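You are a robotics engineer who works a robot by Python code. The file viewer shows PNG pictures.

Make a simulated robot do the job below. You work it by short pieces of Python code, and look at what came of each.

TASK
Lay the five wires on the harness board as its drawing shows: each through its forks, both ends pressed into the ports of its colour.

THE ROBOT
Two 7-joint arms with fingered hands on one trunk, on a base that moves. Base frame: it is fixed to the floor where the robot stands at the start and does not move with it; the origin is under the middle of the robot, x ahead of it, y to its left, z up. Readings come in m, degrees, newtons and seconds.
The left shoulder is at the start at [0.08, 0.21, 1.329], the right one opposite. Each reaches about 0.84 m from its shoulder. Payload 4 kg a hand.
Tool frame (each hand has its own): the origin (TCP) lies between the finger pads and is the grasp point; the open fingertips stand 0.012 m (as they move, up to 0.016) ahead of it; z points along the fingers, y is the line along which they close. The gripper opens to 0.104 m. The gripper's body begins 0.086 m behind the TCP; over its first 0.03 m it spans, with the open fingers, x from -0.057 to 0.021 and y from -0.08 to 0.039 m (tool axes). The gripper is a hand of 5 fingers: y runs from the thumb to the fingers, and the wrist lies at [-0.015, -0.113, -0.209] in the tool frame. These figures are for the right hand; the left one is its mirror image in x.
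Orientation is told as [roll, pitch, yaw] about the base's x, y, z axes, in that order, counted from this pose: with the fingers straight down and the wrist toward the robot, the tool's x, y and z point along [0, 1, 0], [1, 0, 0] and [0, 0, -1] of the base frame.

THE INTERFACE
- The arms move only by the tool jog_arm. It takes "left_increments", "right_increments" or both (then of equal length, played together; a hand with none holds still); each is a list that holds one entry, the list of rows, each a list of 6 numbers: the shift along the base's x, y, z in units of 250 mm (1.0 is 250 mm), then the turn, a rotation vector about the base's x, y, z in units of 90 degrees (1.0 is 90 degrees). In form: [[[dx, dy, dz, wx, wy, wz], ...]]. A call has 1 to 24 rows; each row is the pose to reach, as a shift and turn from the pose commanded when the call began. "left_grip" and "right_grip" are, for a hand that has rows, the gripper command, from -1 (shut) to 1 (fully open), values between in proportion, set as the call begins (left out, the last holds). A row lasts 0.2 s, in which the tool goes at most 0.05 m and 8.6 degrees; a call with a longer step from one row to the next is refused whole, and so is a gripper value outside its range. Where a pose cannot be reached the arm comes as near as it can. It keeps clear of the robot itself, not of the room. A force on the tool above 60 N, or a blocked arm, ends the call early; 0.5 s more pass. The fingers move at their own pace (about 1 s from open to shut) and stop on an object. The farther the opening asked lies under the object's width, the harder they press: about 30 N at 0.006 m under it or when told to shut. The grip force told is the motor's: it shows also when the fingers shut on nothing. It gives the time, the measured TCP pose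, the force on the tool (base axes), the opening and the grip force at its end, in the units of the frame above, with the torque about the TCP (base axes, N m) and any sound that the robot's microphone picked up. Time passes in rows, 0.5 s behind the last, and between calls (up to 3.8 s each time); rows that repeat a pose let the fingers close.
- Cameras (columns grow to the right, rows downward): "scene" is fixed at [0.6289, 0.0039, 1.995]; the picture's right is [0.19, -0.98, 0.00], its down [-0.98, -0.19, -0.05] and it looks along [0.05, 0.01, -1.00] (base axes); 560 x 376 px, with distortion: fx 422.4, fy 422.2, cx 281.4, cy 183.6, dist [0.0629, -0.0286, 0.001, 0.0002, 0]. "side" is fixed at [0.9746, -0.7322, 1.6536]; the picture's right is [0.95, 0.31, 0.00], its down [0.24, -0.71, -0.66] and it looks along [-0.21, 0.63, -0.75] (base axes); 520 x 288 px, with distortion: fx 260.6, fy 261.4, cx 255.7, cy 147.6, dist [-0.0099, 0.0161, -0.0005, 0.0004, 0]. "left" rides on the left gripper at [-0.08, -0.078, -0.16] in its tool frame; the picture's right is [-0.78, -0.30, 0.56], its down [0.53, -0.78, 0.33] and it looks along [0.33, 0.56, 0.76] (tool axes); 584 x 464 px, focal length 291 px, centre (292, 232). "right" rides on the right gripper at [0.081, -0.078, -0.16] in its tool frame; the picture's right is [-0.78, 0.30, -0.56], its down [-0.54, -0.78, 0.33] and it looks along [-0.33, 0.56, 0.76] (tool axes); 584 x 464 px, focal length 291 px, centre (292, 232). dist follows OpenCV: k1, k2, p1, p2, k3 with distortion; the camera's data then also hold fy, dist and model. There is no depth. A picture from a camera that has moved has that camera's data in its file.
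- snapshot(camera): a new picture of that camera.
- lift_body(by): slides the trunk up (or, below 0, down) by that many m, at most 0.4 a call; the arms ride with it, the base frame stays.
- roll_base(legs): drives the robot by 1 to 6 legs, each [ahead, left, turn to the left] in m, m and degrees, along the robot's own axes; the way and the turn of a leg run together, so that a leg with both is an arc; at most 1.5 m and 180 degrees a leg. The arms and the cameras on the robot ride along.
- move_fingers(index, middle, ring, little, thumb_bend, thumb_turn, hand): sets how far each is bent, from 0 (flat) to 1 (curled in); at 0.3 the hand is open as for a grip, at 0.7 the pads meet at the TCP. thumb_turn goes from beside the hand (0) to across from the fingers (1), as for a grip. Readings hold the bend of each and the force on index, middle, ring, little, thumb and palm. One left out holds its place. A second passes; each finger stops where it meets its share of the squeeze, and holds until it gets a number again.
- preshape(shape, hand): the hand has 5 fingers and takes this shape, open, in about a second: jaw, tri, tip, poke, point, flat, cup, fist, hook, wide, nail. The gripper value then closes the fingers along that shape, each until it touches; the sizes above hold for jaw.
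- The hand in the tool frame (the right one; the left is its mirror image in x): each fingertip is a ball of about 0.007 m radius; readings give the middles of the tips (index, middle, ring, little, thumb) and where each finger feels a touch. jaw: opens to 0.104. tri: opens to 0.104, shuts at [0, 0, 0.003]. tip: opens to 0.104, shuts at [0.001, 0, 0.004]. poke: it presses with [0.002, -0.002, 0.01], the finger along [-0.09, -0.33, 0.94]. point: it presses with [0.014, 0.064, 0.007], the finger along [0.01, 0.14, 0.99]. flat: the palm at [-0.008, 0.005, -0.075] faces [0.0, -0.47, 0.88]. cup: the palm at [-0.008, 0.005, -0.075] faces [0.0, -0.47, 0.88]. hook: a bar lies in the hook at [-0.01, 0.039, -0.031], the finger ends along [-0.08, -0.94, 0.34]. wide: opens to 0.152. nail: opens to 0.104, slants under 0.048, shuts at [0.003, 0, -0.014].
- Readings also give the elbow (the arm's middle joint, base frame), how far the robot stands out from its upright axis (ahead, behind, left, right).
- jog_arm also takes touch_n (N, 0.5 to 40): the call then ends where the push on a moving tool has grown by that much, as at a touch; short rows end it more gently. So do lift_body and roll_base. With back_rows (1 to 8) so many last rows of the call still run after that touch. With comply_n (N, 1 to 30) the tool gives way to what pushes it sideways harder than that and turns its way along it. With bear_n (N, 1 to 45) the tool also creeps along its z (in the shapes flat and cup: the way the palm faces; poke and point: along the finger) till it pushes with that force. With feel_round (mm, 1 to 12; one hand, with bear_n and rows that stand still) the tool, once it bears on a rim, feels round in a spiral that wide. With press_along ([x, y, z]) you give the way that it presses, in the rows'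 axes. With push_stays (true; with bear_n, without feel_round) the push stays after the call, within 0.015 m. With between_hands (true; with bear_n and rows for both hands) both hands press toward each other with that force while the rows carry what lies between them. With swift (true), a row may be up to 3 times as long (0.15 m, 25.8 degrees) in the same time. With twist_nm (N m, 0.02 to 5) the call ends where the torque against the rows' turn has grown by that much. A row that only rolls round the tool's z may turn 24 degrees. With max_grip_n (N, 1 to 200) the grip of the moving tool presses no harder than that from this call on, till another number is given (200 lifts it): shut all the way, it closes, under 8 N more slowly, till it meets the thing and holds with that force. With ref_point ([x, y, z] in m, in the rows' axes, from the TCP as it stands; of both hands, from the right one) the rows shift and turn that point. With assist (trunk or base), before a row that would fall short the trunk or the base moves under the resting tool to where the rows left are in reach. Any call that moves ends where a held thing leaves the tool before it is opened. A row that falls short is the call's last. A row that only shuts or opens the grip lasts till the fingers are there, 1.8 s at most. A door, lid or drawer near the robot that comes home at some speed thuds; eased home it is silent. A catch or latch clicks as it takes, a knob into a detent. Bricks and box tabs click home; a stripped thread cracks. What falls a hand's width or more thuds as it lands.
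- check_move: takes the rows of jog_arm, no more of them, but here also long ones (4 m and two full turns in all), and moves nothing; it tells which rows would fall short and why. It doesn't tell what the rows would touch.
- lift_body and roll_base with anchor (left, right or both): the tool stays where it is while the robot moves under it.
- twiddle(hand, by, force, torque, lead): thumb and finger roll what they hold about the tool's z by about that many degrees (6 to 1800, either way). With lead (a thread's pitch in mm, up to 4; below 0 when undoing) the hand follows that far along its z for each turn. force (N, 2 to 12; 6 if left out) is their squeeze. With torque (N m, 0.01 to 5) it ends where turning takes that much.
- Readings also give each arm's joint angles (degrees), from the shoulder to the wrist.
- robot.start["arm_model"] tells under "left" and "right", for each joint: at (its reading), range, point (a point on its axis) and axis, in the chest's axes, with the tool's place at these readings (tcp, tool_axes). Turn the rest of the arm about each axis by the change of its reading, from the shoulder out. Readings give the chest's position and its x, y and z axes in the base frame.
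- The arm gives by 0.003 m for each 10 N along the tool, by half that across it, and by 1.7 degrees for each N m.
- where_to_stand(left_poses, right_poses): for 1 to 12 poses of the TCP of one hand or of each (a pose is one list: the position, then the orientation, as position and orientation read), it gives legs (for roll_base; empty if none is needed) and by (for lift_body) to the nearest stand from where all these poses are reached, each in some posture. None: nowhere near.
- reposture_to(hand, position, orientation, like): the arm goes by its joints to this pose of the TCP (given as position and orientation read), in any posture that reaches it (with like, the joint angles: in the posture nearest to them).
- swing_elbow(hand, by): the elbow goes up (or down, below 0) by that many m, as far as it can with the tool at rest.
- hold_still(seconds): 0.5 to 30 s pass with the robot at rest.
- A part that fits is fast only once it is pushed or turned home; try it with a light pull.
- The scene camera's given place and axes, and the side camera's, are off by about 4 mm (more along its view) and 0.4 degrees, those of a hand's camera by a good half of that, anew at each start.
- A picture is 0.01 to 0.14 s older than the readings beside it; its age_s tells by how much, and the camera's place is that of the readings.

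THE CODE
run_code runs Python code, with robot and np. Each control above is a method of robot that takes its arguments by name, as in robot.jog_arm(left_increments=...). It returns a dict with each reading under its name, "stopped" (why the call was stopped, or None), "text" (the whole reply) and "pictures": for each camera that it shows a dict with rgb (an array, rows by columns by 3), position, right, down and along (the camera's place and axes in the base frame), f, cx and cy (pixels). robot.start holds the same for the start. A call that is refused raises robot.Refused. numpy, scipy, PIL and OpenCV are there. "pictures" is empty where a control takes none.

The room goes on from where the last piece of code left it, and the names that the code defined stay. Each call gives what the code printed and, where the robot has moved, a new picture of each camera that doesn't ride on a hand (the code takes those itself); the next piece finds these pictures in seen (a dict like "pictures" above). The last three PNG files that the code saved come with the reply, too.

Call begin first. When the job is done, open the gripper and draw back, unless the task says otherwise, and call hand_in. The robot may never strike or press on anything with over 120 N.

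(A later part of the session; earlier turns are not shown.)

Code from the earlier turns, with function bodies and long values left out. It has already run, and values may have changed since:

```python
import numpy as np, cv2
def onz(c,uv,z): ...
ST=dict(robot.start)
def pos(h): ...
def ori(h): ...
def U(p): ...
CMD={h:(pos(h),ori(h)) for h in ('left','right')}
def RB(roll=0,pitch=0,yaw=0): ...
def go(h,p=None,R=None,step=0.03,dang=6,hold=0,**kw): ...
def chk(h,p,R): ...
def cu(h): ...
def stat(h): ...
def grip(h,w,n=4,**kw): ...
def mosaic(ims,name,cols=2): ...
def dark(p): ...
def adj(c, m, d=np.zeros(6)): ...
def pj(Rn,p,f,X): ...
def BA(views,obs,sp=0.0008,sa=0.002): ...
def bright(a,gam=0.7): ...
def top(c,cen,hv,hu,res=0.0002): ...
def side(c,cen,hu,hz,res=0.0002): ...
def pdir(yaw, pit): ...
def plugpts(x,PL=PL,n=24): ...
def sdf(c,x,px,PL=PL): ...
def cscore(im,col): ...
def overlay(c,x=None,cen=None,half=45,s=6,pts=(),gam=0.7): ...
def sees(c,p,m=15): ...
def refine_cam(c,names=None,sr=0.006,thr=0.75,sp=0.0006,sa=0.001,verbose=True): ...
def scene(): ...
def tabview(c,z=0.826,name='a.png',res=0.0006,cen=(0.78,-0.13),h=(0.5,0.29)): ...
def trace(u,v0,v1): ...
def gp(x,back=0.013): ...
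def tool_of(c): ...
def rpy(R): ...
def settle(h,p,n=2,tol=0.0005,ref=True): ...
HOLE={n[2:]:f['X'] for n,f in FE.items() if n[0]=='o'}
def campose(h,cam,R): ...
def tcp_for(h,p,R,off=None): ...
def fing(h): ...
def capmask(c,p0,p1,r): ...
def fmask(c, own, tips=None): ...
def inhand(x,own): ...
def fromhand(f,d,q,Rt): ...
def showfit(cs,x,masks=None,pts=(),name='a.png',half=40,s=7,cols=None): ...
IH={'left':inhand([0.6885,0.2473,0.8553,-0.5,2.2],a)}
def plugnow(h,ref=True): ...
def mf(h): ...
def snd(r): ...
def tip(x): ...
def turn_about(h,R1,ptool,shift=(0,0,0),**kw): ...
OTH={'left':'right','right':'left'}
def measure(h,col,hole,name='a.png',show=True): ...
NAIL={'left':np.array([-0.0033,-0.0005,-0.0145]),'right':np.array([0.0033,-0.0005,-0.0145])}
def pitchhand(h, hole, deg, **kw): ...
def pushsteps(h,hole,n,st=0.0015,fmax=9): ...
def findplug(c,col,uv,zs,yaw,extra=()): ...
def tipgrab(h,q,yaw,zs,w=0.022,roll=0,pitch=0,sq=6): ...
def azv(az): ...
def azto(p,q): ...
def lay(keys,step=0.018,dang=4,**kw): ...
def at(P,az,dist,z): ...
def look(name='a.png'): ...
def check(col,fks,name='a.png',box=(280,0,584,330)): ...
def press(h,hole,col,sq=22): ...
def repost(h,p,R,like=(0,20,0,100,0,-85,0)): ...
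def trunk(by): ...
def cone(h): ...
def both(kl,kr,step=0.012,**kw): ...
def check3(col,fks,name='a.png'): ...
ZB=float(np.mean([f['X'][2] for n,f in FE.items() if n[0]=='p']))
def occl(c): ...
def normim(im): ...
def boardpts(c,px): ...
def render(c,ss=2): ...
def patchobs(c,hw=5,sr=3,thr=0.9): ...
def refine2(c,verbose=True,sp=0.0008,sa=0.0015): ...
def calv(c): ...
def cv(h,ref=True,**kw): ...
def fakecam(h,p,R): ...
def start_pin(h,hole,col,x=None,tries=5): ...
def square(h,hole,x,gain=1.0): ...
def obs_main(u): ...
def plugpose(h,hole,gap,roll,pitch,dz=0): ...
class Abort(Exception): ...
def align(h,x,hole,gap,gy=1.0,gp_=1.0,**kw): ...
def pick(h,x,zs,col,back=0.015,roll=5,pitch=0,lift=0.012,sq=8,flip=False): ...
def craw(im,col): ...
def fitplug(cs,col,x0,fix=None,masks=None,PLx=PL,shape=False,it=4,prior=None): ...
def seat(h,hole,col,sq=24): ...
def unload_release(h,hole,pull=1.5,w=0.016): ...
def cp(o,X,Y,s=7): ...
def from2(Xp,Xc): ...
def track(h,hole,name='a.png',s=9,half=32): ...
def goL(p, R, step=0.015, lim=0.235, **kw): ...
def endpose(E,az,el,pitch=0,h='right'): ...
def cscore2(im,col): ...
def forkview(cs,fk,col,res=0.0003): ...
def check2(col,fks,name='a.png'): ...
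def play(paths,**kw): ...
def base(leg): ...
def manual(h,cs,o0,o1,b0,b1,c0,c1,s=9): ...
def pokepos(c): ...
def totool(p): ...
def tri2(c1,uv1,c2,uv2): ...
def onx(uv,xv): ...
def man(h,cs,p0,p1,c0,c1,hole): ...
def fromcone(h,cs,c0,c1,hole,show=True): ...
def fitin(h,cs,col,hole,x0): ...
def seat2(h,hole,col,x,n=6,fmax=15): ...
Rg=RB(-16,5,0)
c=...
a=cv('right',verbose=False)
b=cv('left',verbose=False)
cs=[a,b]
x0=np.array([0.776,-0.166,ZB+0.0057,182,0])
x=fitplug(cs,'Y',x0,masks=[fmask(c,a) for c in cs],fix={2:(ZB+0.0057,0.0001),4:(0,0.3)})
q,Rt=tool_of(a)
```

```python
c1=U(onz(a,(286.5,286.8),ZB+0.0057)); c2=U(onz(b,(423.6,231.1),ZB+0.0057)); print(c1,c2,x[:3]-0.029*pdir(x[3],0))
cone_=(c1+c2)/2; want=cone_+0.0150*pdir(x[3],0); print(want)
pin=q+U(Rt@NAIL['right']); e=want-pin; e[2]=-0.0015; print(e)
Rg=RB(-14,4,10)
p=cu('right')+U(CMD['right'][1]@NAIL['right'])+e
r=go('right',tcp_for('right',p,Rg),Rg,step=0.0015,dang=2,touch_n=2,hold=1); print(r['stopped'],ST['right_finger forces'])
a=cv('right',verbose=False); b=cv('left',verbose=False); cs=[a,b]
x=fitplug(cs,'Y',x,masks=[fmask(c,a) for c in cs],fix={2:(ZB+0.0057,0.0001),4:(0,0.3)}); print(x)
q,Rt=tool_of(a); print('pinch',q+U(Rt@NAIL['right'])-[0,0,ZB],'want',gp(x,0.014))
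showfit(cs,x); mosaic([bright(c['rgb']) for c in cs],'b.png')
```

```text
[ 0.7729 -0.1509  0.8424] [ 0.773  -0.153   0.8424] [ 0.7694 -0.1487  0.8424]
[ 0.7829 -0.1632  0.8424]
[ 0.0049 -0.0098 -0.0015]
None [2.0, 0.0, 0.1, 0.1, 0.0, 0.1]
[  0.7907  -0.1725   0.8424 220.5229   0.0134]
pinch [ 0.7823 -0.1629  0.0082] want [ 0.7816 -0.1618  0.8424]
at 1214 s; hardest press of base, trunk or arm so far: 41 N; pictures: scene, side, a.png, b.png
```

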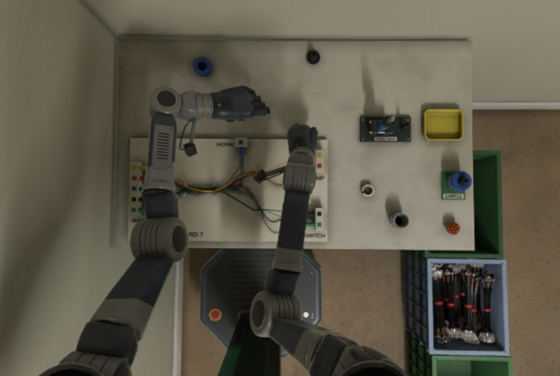

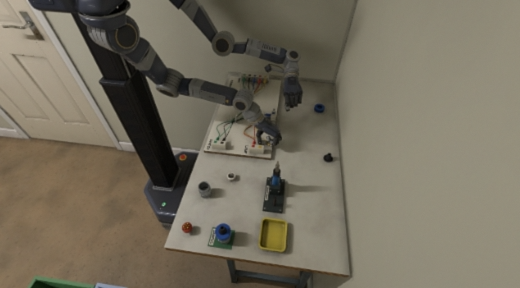

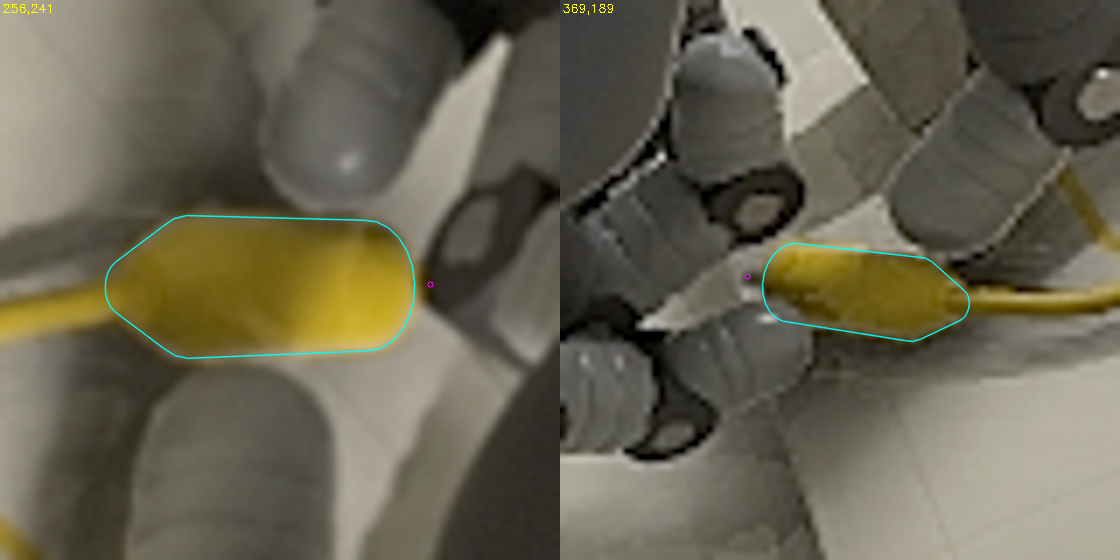

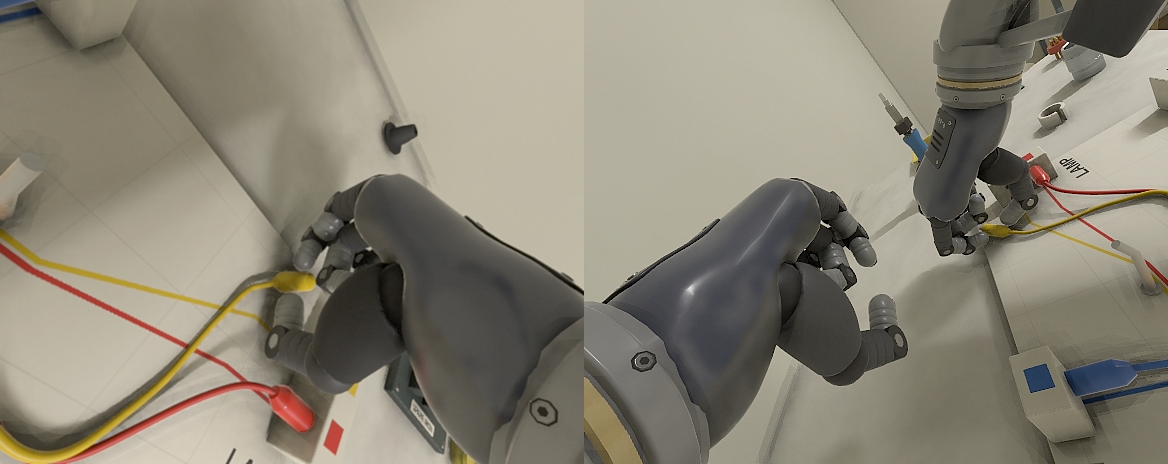

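```python
Rg=RB(-13,1,16); p=cu('right')+U(CMD['right'][1]@NAIL['right'])+[0,0,0.0005]
r=go('right',tcp_for('right',p,Rg),Rg,step=0.0015,dang=2,touch_n=2,hold=1); print(r['stopped'],ST['right_finger forces'])
r=play({'right':[CMD['right']]*7},right_grip=-1,max_grip_n=5,bear_n=3); fing('right')
a=cv('right',verbose=False); b=cv('left',verbose=False); cs=[a,b]
x0=x.copy(); q,Rt=tool_of(a); x0[3]=203; x0[:2]=(q+U(Rt@NAIL['right'])+0.015*pdir(203,0))[:2]
x=fitplug(cs,'Y',x0,masks=[fmask(c,a) for c in cs],fix={2:(ZB+0.0057,0.0003),4:(0,1.0)}); print(x,inhand(x,a))
showfit(cs,x); mosaic([bright(c['rgb']) for c in cs],'b.png')
```

```text
None [0.0, 0.0, 0.0, 0.0, 0.0, 0.0]
   0.0091 4.9 [ 0.0041  0.0111 -0.0143  0.0022 -0.0124 -0.0168] [5.4 4.4] [[0.0024, 0.0074, -0.0088], [0.0039, -0.0066, -0.014]]
[  0.7879  -0.1758   0.8424 203.7812   0.1323] (array([-0.0087,  0.0003, -0.0101]), array([-0.9665,  0.1332,  0.2194]))
at 1219 s; hardest press of base, trunk or arm so far: 41 N; pictures: scene, side, a.png, b.png
```

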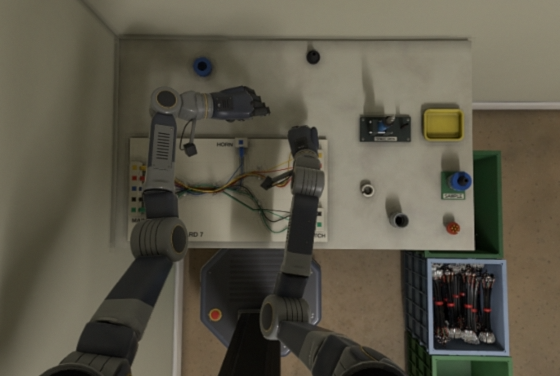

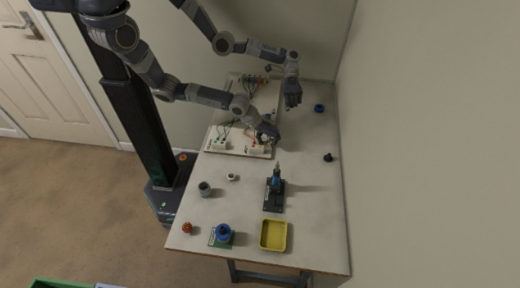

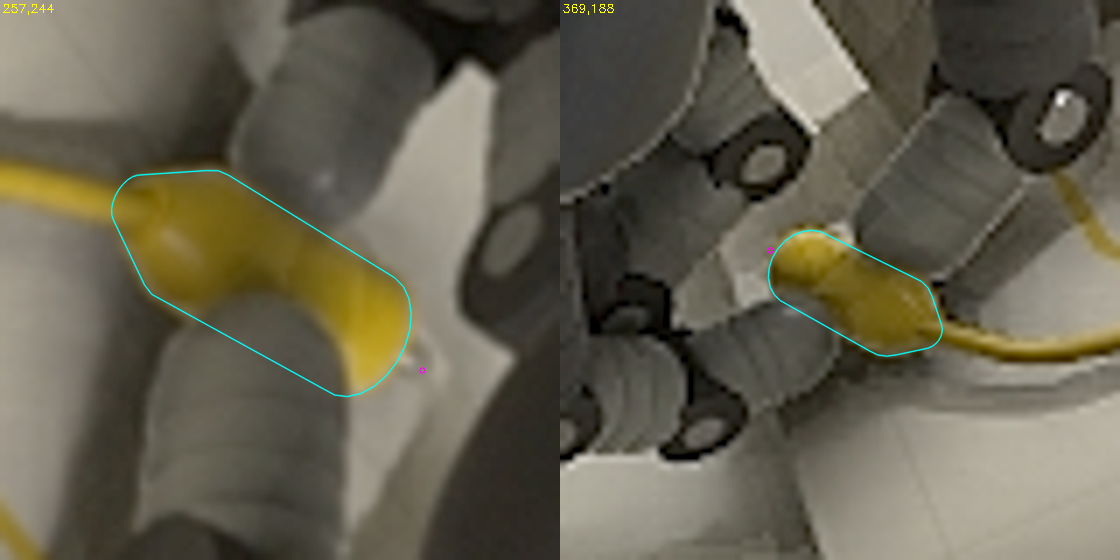

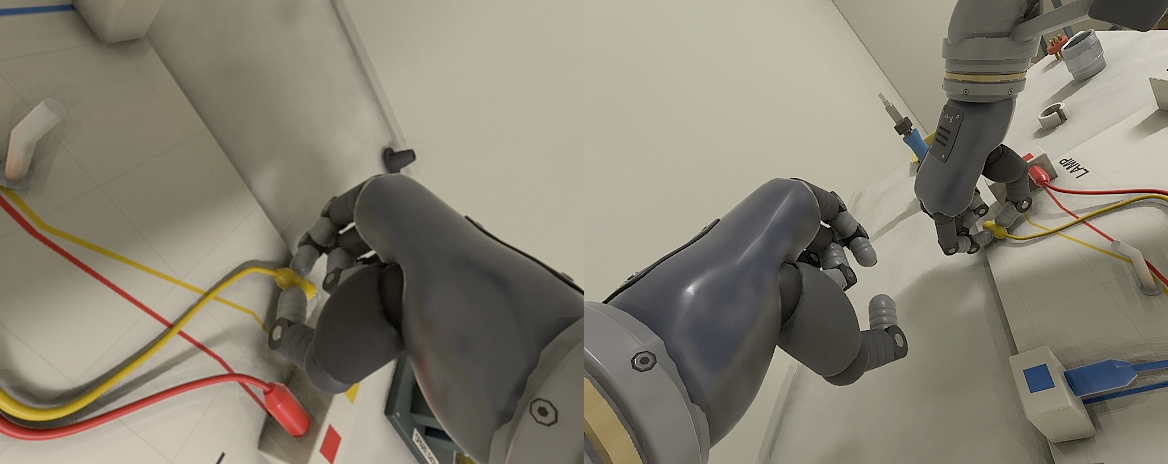

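```python
IH['right']=inhand(x,a)
r=go('right',cu('right')+[0,0,0.016],step=0.006,hold=1); fing('right')
grip('right',0,n=3,max_grip_n=7); fing('right')
p,R=plugpose('right','lY',0.014,-13,10,0.012); go('right',p+[0.012,0,0],R,step=0.006,dang=4)
p,R=plugpose('right','lY',0.012,-13,19,0.004); r=go('right',p,R,step=0.004,dang=4,touch_n=2.5,hold=1); print(r['stopped']); fing('right'); print(ST['right_finger forces'])
x,cs=measure('right','Y','lY',show=False)
mosaic([overlay(c,x,half=32,s=9,pts=[HOLE['lY'],x[:3]+0.0068*pdir(x[3],x[4]),x[:3]-0.029*pdir(x[3],x[4])],gam=0.8) for c in cs],'a.png')
```

```text
0.0083 5.9 [ 0.0039  0.0095 -0.0143  0.0022 -0.0124 -0.0168] [3.2 3.1] [[0.0022, 0.0054, -0.0113], [0.0042, -0.0074, -0.0126]]
   0.0065 7.2 [ 0.0038  0.0106 -0.0132  0.0034 -0.0118 -0.0149] [5.2 5. ] [[0.0024, 0.0044, -0.0103], [0.0035, -0.0065, -0.0134]]
None
   0.0064 6.7 [ 0.004   0.0093 -0.0134  0.0034 -0.0118 -0.0149] [5.7 5.4] [[0.0006, 0.0053, -0.0097], [0.0038, -0.0066, -0.0115]]
[5.7, 0.0, 0.0, 0.0, 5.4, 0.1]
plug [ 0.7514 -0.1824  0.8604] [-174.7    9.2] tip-hole mm [-0.4  9.4  5.2] inhand [-10.7   0.   -7.9] [-1.    0.03  0.05]
at 1223 s; hardest press of base, trunk or arm so far: 41 N; pictures: scene, side, a.png
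```

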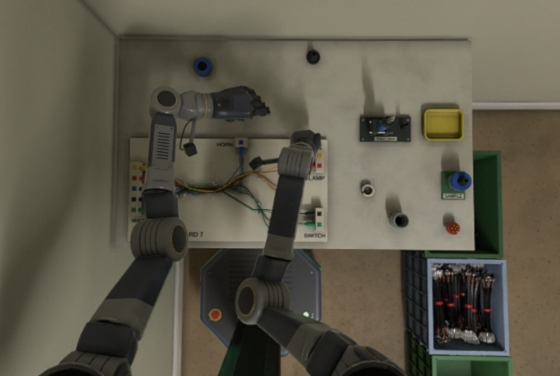

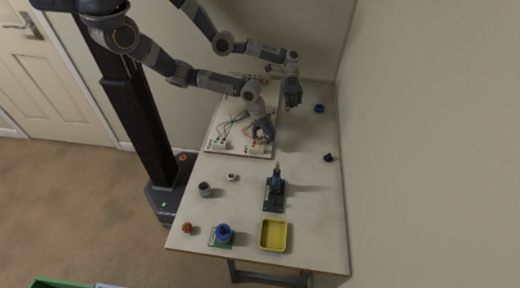

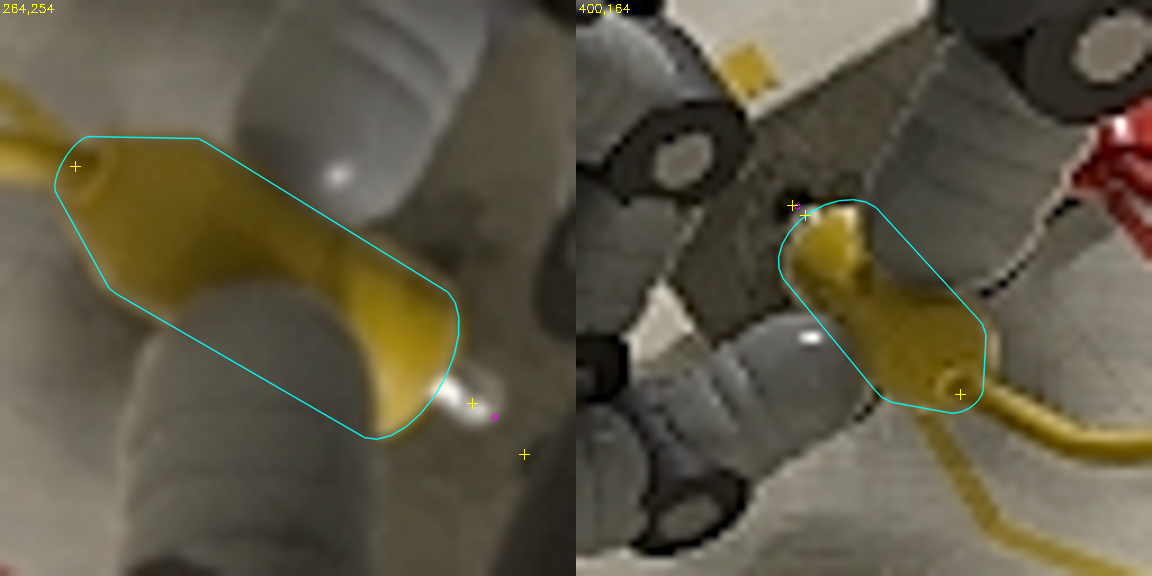

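```python
xm=man('right',cs,(315.9,297.7),(424.7,186.8),(272.6,272.6),(441.9,206.6),'lY')
def fitp(h,cs,col,x0,hole,zz=-0.012):
    def prior(y):
        f,d=inhand(y,cs[0]); p=f+(NAIL[h][0]-f[0])/d[0]*d
        return np.array([(p[1]+0.0015)/0.0004,(p[2]-zz)/0.0004])
    ms=[fmask(c,cs[0]) for c in cs]; x=fitplug(cs,col,x0,masks=ms,prior=prior); IH[h]=inhand(x,cs[0]); print('fitp',x,'tip-hole',np.round((tip(x)-HOLE[hole])*1000,1),IH[h]); return x
xp=fitp('right',cs,'Y',xm,'lY')
def ov(cs,x,hole): return [overlay(c,x,half=28,s=9,pts=[HOLE[hole],x[:3]+0.0068*pdir(x[3],x[4]),x[:3]-0.029*pdir(x[3],x[4])],gam=0.8) for c in cs]
mosaic(ov(cs,xm,'lY')+ov(cs,xp,'lY'),'a.png')
```

```text
[   0.7512   -0.1801    0.8623 -174.3768   12.4547] len 0.033583893064281944 [array([ 0.1, -0. ]), array([ 0.1, -0. ])] [array([ 0.1, -0. ]), array([ 0.1, -0. ])] (array([-0.0089, -0.0008, -0.0101]), array([-0.9998,  0.0204, -0.005 ])) tip-hole [-0.6 11.8  7.6]
fitp [   0.7509   -0.1811    0.8619 -174.9508    8.2701] tip-hole [-0.9 10.7  6.6] (array([-0.0098, -0.0009, -0.0095]), array([-0.9971,  0.0362,  0.0669]))
at 1223 s; hardest press of base, trunk or arm so far: 41 N; pictures: a.png
```

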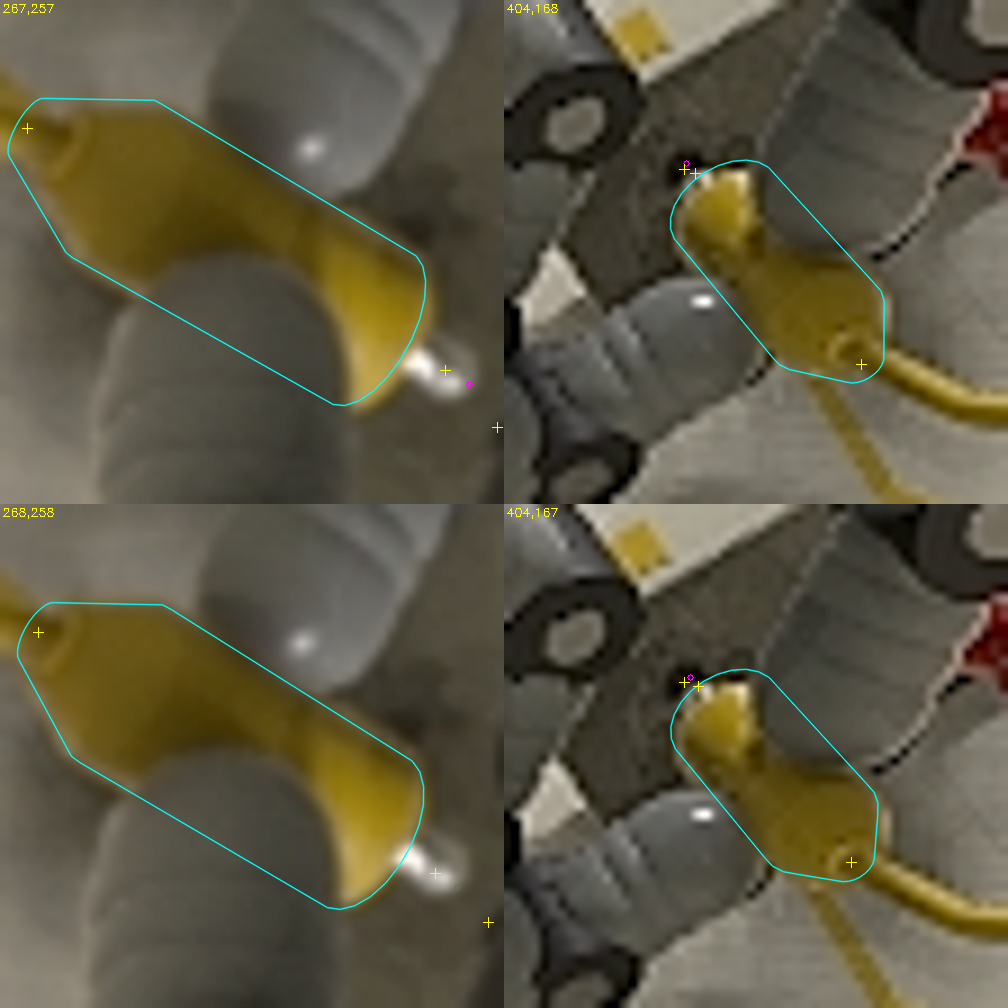

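```python
trunk(-0.04)
Ro=RB(0,-52,-84); po=campose('left',(0.765,0.085,0.948),Ro); print(po,chk('left',po,Ro)[:300])
print('wrist',po+U(Ro@np.array([0.015,-0.113,-0.209])))
r=go('left',po,Ro,step=0.006,dang=3,touch_n=3); print(r['stopped']); stat('left'); fing('right')
xx,a=plugnow('right'); b=cv('left'); cs=[a,b]
xp=fitp('right',cs,'Y',xx,'lY',zz=-0.0115); mosaic(ov(cs,xp,'lY'),'a.png'); mosaic([bright(c['rgb']) for c in cs],'b.png')
```

```text
[0.2589, 0.0146, 1.2811]
[ 0.8631 -0.0793  0.9109] left hand would fall short: row 1 (row 1: joint 4 at its end (1 is at the shoulder); short by 0.008 m and 5.0 degrees; the last pose is in reach with the trunk moved by -0.15 m; with assist the robot looks for a place from which the rows are in reach)
left fingertips at the last pose, as now bent (b
wrist [0.8535 0.1552 0.9505]
off target left [-0.0031  0.007   0.002 ] ['left hand out of reach, approached as far as the arm can: row 7 (row 7: joint 4 at its end (1 is at the shoulder); short by 0.004 m and 2.0 degrees)']
None
left uvz [ 0.8601 -0.0723  0.9129] cmd [ 0.8631 -0.0793  0.9109] rpy [  0.1 -46.8 -83.8] F [ 0.7 -0.   0.4] open 0.021 gf 0.1 elbow [0.571 0.152 1.099] J [-4.4, 56.8, 27.7, 6.3, 61.8, -81.0, -117.3]
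   0.0064 6.8 [ 0.004   0.0093 -0.0134  0.0034 -0.0118 -0.0149] [5.7 5.4] [[0.001, 0.0052, -0.0105], [0.0038, -0.0065, -0.0123]]
refine2 left 30 1 med px 0.04 shift mm [-0.1  0.2  1.2] deg [-0.03 -0.   -0.02]
fitp [   0.7512   -0.182     0.8608 -174.9845    8.0466] tip-hole [-0.6  9.9  5.5] (array([-0.0101, -0.0006, -0.0089]), array([-0.9968,  0.0372,  0.0706]))
at 1226 s; hardest press of base, trunk or arm so far: 41 N; pictures: scene, side, a.png, b.png
```

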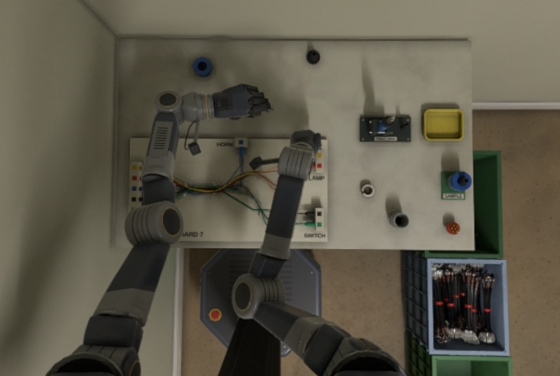

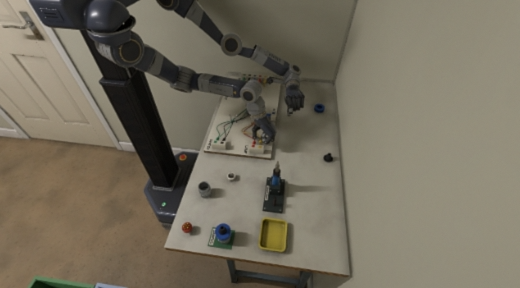

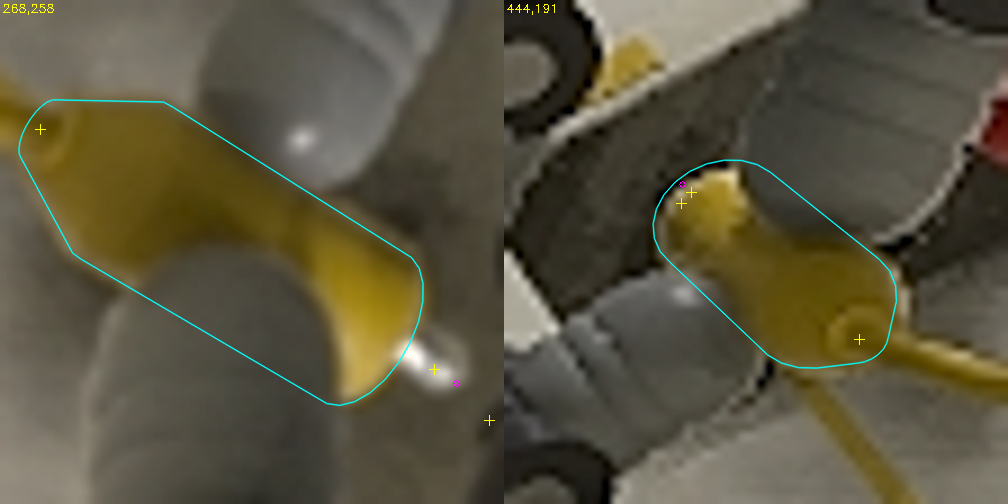

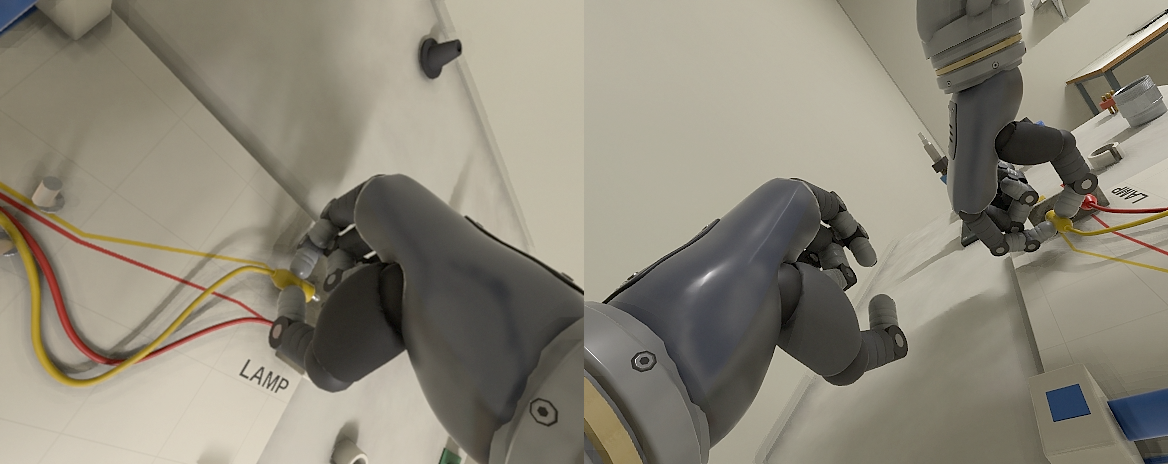

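```python
CMD['left']=(pos('left'),ori('left'))
x=xp.copy(); x[4]=7
align('right',x,'lY',0.004,0.9,0.8); fing('right'); print(ST['right_finger forces'],mf('right')); stat('right')
xx,a=plugnow('right'); b=cv('left',verbose=False); cs=[a,b]
xp=fitp('right',cs,'Y',xx,'lY',zz=-0.011); mosaic(ov(cs,xp,'lY'),'a.png')
```

```text
0.0064 6.9 [ 0.004   0.0093 -0.0134  0.0034 -0.0118 -0.0149] [5.7 5.4] [[0.0008, 0.0052, -0.0104], [0.0032, -0.0064, -0.0122]]
[5.7, 0.0, 0.0, 0.0, 5.4, 0.0] [-0.4 -0.2 -0. ]
right uvz [ 0.7498 -0.1788  0.8458] cmd [ 0.7509 -0.1794  0.8438] rpy [-7.1 19.3 -2.7] F [ 0.2 -0.3  0.1] open 0.0064 gf 6.9 elbow [ 0.426 -0.064  1.056] J [-56.5, 42.6, 77.0, 81.3, -42.3, -73.4, -18.3]
fitp [   0.7523   -0.1865    0.856  -179.2389    1.7148] tip-hole [-0.2  5.2 -0.3] (array([-0.0094, -0.0011, -0.01  ]), array([-0.996 ,  0.0464,  0.077 ]))
at 1227 s; hardest press of base, trunk or arm so far: 41 N; pictures: scene, side, a.png
```

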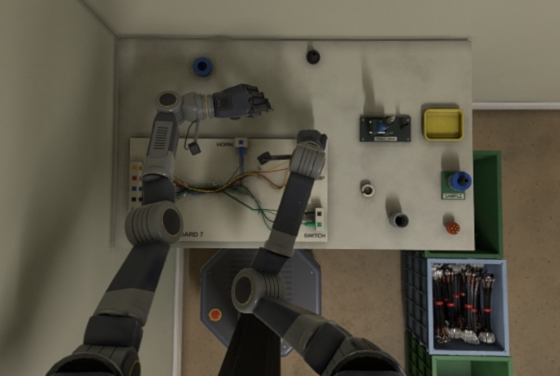

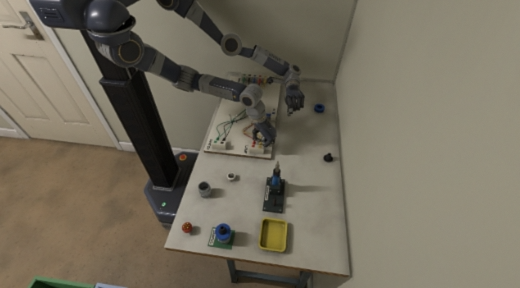

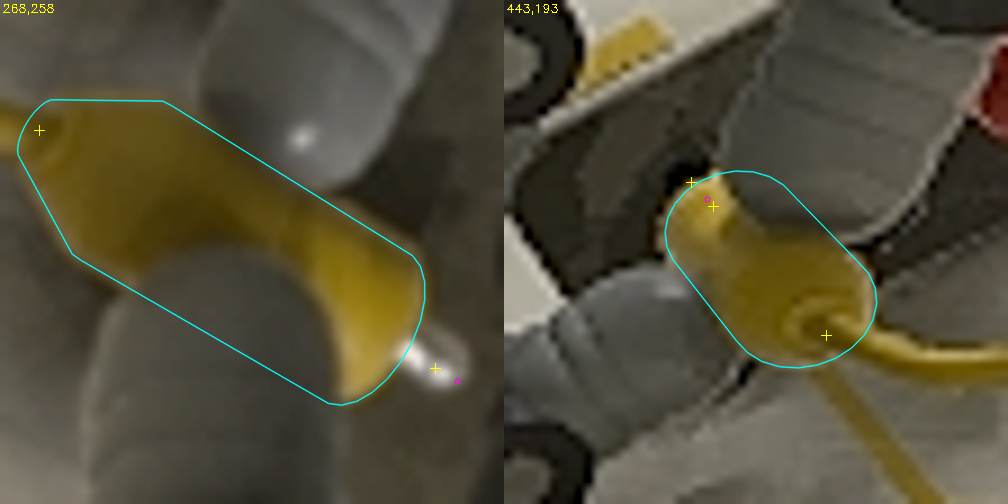

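```python
align('right',xp,'lY',0.0015,0.5,0.4); print(ST['right_finger forces'],mf('right'))
xx,a=plugnow('right'); b=cv('left',verbose=False); cs=[a,b]
xp=fitp('right',cs,'Y',xx,'lY',zz=-0.011)
def ov(cs,x,hole): return [overlay(c,x,half=38,s=8,pts=[HOLE[hole],x[:3]+0.0068*pdir(x[3],x[4]),x[:3]-0.029*pdir(x[3],x[4])],gam=0.6) for c in cs]
mosaic(ov(cs,xp,'lY'),'a.png')
```

```text
[5.7, 0.0, 0.1, 0.0, 5.4, 0.0] [-0.  -0.3  0. ]
fitp [   0.7529   -0.1906    0.8574 -179.2483    3.4322] tip-hole [0.4 1.1 1.3] (array([-0.0093, -0.0013, -0.0105]), array([-0.9986,  0.0345,  0.0393]))
at 1228 s; hardest press of base, trunk or arm so far: 41 N; pictures: scene, side, a.png
```

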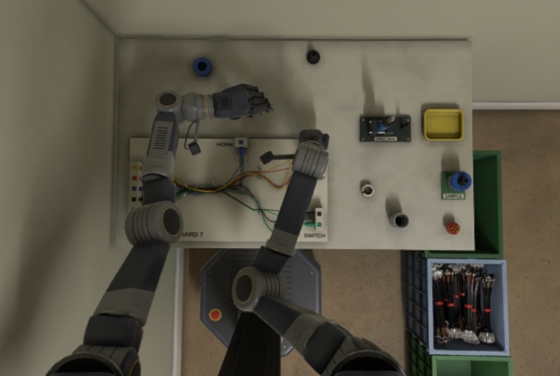

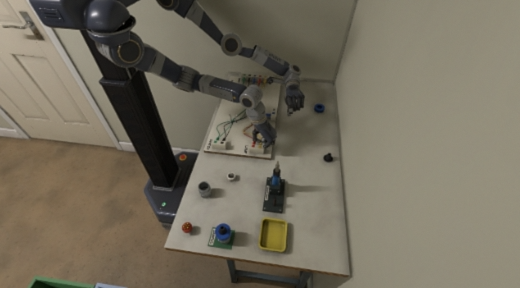

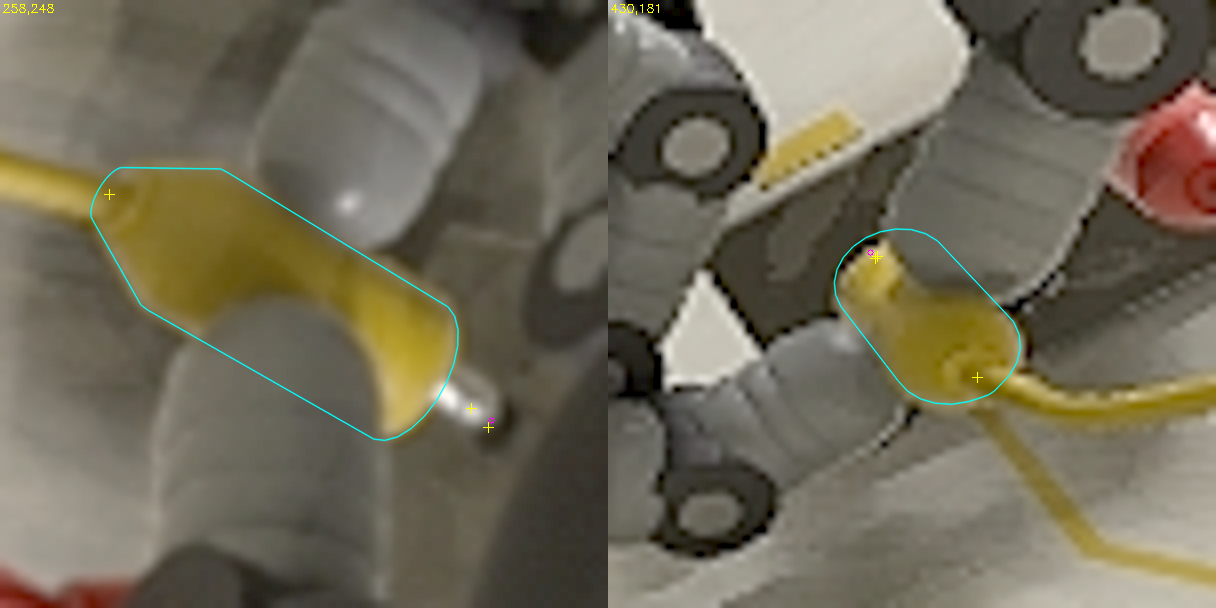

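```python
go('right',cu('right')+[-0.0003,0,-0.0006],hold=2)
r=pushsteps('right','lY',6,st=0.0015,fmax=3.0); fing('right')
a=cv('right',verbose=False); b=cv('left',verbose=False); cs=[a,b]
xx,_=plugnow('right'); xp=fitp('right',cs,'Y',xx,'lY',zz=-0.011); mosaic(ov(cs,xp,'lY'),'a.png')
```

```text
cmd [ 0.7509 -0.1845  0.8437] face-hole mm [-0.9  8.6  0. ] F [-0.3 -0.1 -0. ] [5.5, 0.1, 0.0, 0.1, 6.0, 0.0] []
cmd [ 0.7509 -0.186   0.8437] face-hole mm [ 0.1  7.5 -0.3] F [-1.4  1.4  0. ] [5.4, 0.0, 0.0, 0.0, 6.5, 0.1] []
cmd [ 0.7509 -0.1875  0.8437] face-hole mm [ 0.1  7.  -0.5] F [-0.8  3.1  0. ] [5.4, 0.0, 0.0, 0.0, 6.4, 0.1] []
   0.0058 7.5 [ 0.0031  0.0086 -0.0133  0.0018 -0.0124 -0.0149] [5.4 6.4] [[0.0017, 0.0037, -0.0101], [0.0005, -0.0065, -0.0108]]
fitp [   0.7519   -0.1933    0.8577 -181.0064   11.0898] tip-hole [-0.9 -1.4  2.9] (array([-0.0091, -0.0026, -0.0118]), array([-0.9965, -0.039 , -0.0743]))
at 1231 s; hardest press of base, trunk or arm so far: 41 N; pictures: scene, side, a.png
```

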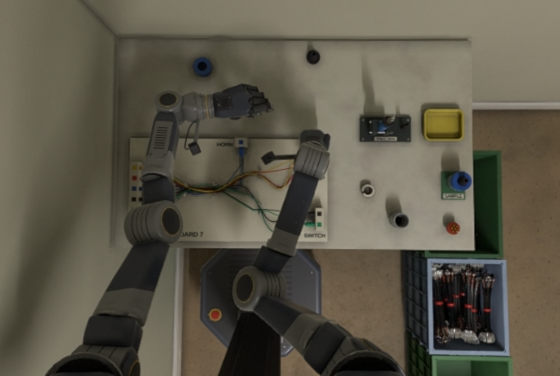

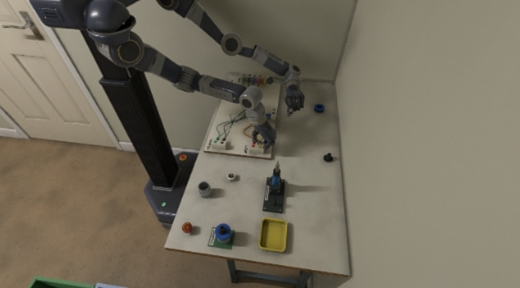

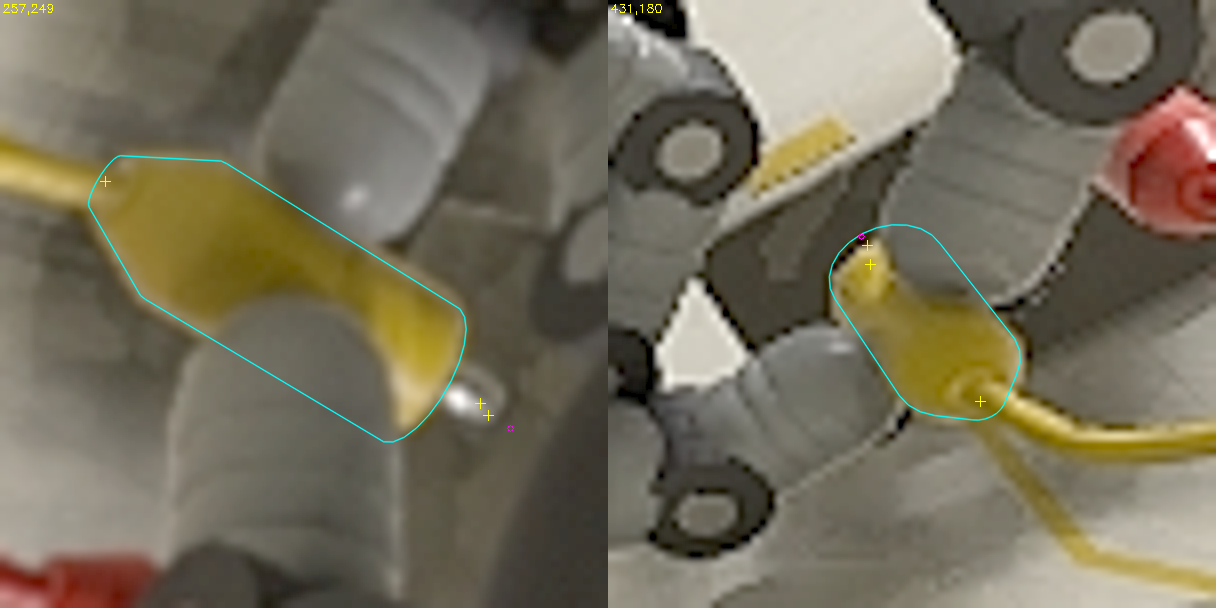

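```python
x=fromcone('right',cs,(270.6,271.6),(476.0,228.7),'lY',show=False); o=ov(cs,x,'lY')
x2,ms=fitin('right',cs,'Y','lY',x); mosaic(o+ov(cs,x2,'lY'),'a.png')
```

```text
cone-hole [-0.1 35.7 -3.4] [array([ 0.2, -0.2]), array([ 0.2, -0.1])] plug [   0.7526   -0.1938    0.8559 -179.8137    5.4142] face-hole [-0.   6.9 -0.6] (array([-0.0094, -0.0013, -0.0103]), array([-0.9998,  0.0133,  0.0122]))
fit [   0.7525   -0.1939    0.8558 -179.2132    6.3046] face-hole [-0.1  6.8 -0.8] (array([-0.0095, -0.0013, -0.0102]), array([-0.9998,  0.0179, -0.006 ]))
at 1231 s; hardest press of base, trunk or arm so far: 41 N; pictures: a.png
```

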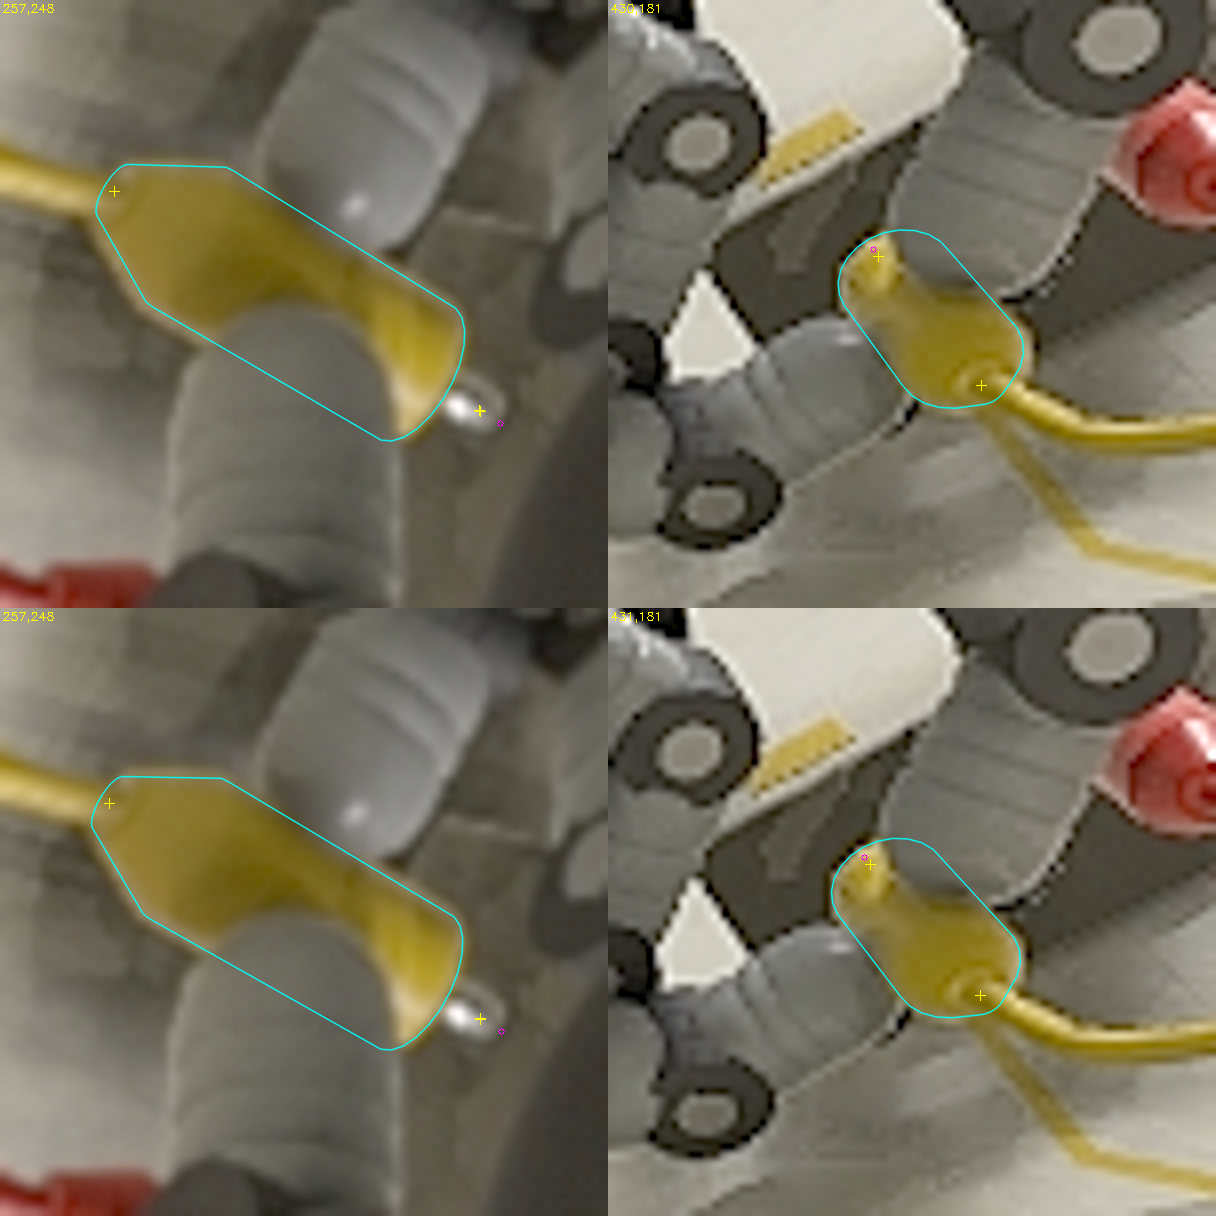

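```python
go('right',cu('right')+[0,-0.0003,0.0021],step=0.001,hold=2); print(mf('right'))
grip('right',0,n=3,max_grip_n=18); fing('right'); print(mf('right'))
def look(h,hole,col,x,name='a.png'):
    a=cv(h,verbose=False); b=cv(OTH[h],verbose=False); cs=[a,b]
    x,ms=fitin(h,cs,col,hole,x); IH[h]=inhand(x,a)
    if name: mosaic(ov(cs,x,hole),name)
    return x,cs
x2,cs=look('right','lY','Y',x2,None)
r=pushsteps('right','lY',2,st=0.0025,fmax=8); fing('right')
x2,cs=look('right','lY','Y',x2)
```

```text
[-0.2  1.9 -1.2]
   0.0049 17.8 [ 0.0048  0.0093 -0.0126  0.0018 -0.0124 -0.0149] [15.8 15.1] [[0.0006, 0.0044, -0.0087], [0.0005, -0.0058, -0.0092]]
[ 0.   2.4 -1.3]
fit [   0.7523   -0.1933    0.8564 -177.5204    1.5646] face-hole [-0.3  7.4 -0.2] (array([-0.0093, -0.0001, -0.0093]), array([-0.9938,  0.0975,  0.0534]))
cmd [ 0.7509 -0.1903  0.8458] face-hole mm [0.1 5.3 0. ] F [ 0.6  4.2 -0.9] [16.3, 0.1, 0.1, 0.0, 15.2, 0.0] []
cmd [ 0.7509 -0.1928  0.8458] face-hole mm [ 0.   3.7 -0.3] F [ 0.8  5.5 -1.5] [16.9, 0.0, 0.0, 0.0, 15.2, 0.0] []
   0.0048 17.9 [ 0.0048  0.0093 -0.0126  0.0018 -0.0124 -0.0149] [16.9 15.2] [[0.0012, 0.0038, -0.0087], [0.0007, -0.0062, -0.0106]]
fit [   0.7525   -0.1981    0.8563 -177.3554    6.387 ] face-hole [-0.1  2.6 -0.3] (array([-0.0101, -0.0002, -0.0092]), array([-0.9985,  0.0481, -0.0254]))
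at 1234 s; hardest press of base, trunk or arm so far: 41 N; pictures: scene, side, a.png
```

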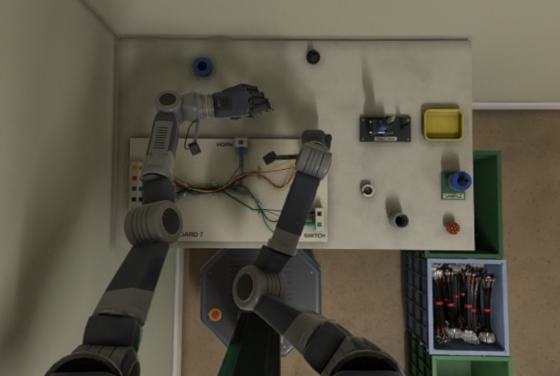

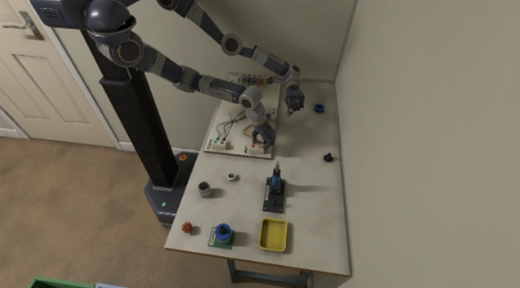

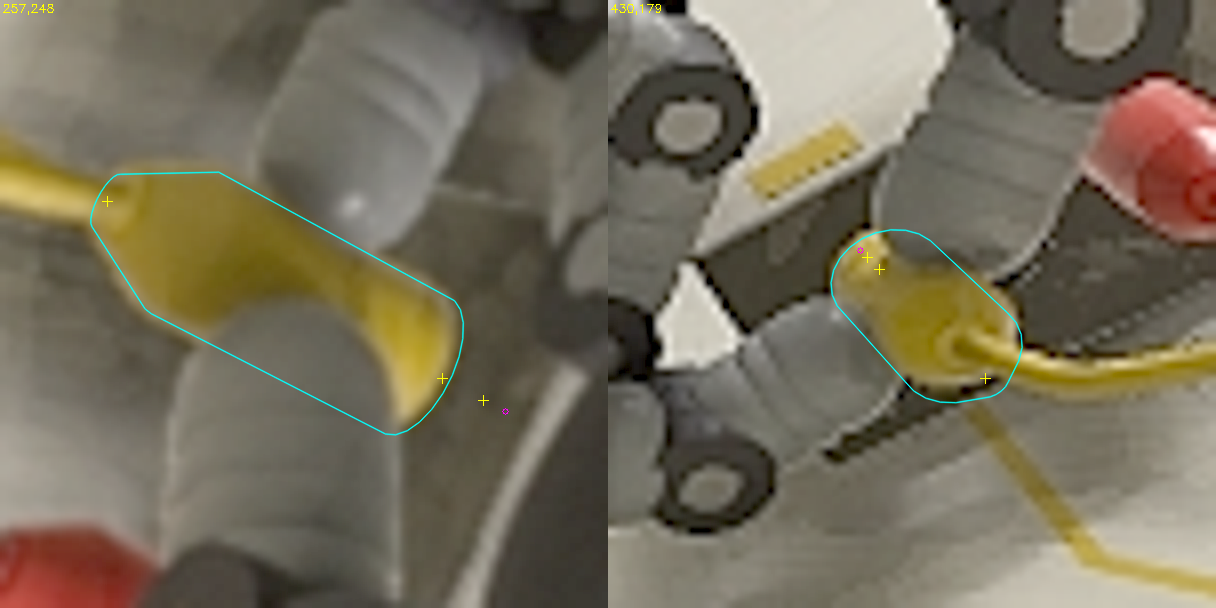

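```python
x=fromcone('right',cs,(271.4,272.5),(472.9,221.4),'lY',show=False); mosaic(ov(cs,x,'lY'),'a.png')
```

```text
cone-hole [-1.3 33.4  2. ] [array([ 0.4, -0.5]), array([ 0.5, -0.2])] plug [   0.7524   -0.1963    0.8568 -177.8318   -3.5034] face-hole [-0.2  4.4  0.3] (array([-0.0084, -0.0005, -0.0099]), array([-0.9854,  0.0984,  0.1392]))
at 1234 s; hardest press of base, trunk or arm so far: 41 N; pictures: a.png
```

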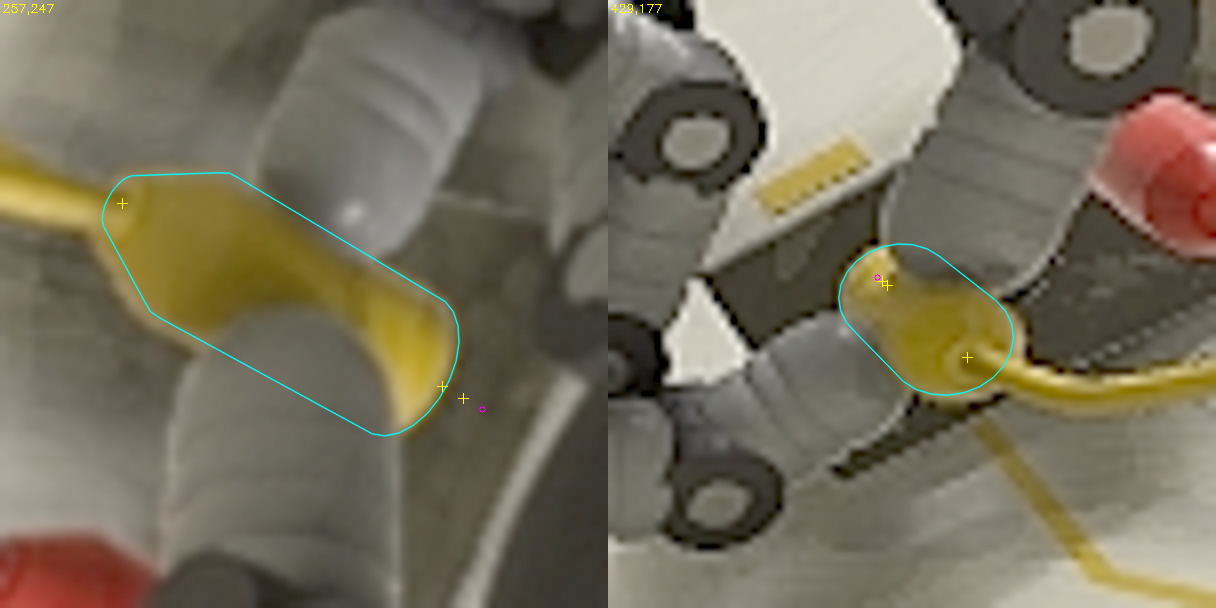

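```python
go('right',cu('right')+[0.0004,0,-0.0007],hold=1)
grip('right',0,n=3,max_grip_n=26); fing('right')
for i in range(4):
    r=pushsteps('right','lY',1,st=0.0025,fmax=14)
    if snd(r) or r['stopped'] or max(ST['right_finger forces'][1:4])>1 or U(ST['right_mean force'])[1]>14: break
fing('right'); x,cs=track('right','lY',name=None); mosaic(ov(cs,x,'lY'),'a.png')
```

```text
0.004 26.0 [ 0.0048  0.0093 -0.0126  0.0021 -0.0108 -0.015 ] [24.1 22.3] [[0.0012, 0.004, -0.0091], [0.0006, -0.0059, -0.0093]]
cmd [ 0.7513 -0.1953  0.8451] face-hole mm [ 1.2  3.1 -0.9] F [ 0.7  7.9 -1.9] [24.2, 0.1, 0.1, 0.0, 22.5, 0.0] []
cmd [ 0.7513 -0.1978  0.8451] face-hole mm [ 1.9  2.2 -0.3] F [ 0.7 10.  -2.1] [24.7, 0.0, 0.1, 0.0, 22.6, 0.0] []
cmd [ 0.7513 -0.2003  0.8451] face-hole mm [ 2.2  0.6 -0.7] F [ 1.2 12.1 -2.6] [25.3, 0.1, 0.0, 0.0, 23.4, 0.0] []
cmd [ 0.7513 -0.2028  0.8451] face-hole mm [ 1.9 -2.8 -0.6] F [ 1.   9.9 -2.5] [24.9, 0.1, 0.0, 0.0, 23.6, 0.0] ['heard: snap']
   0.0037 25.5 [ 0.0045  0.0092 -0.0145  0.0048 -0.0104 -0.0136] [24.9 23.6] [[0.0021, 0.0043, -0.0102], [0.0032, -0.0056, -0.0092]]
tracked [ 0.7545 -0.2035  0.856 ] [-177.7   -3.7] tip-hole mm [  2.3 -11.8  -1.1]
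at 1238 s; hardest press of base, trunk or arm so far: 41 N; pictures: scene, side, a.png
```

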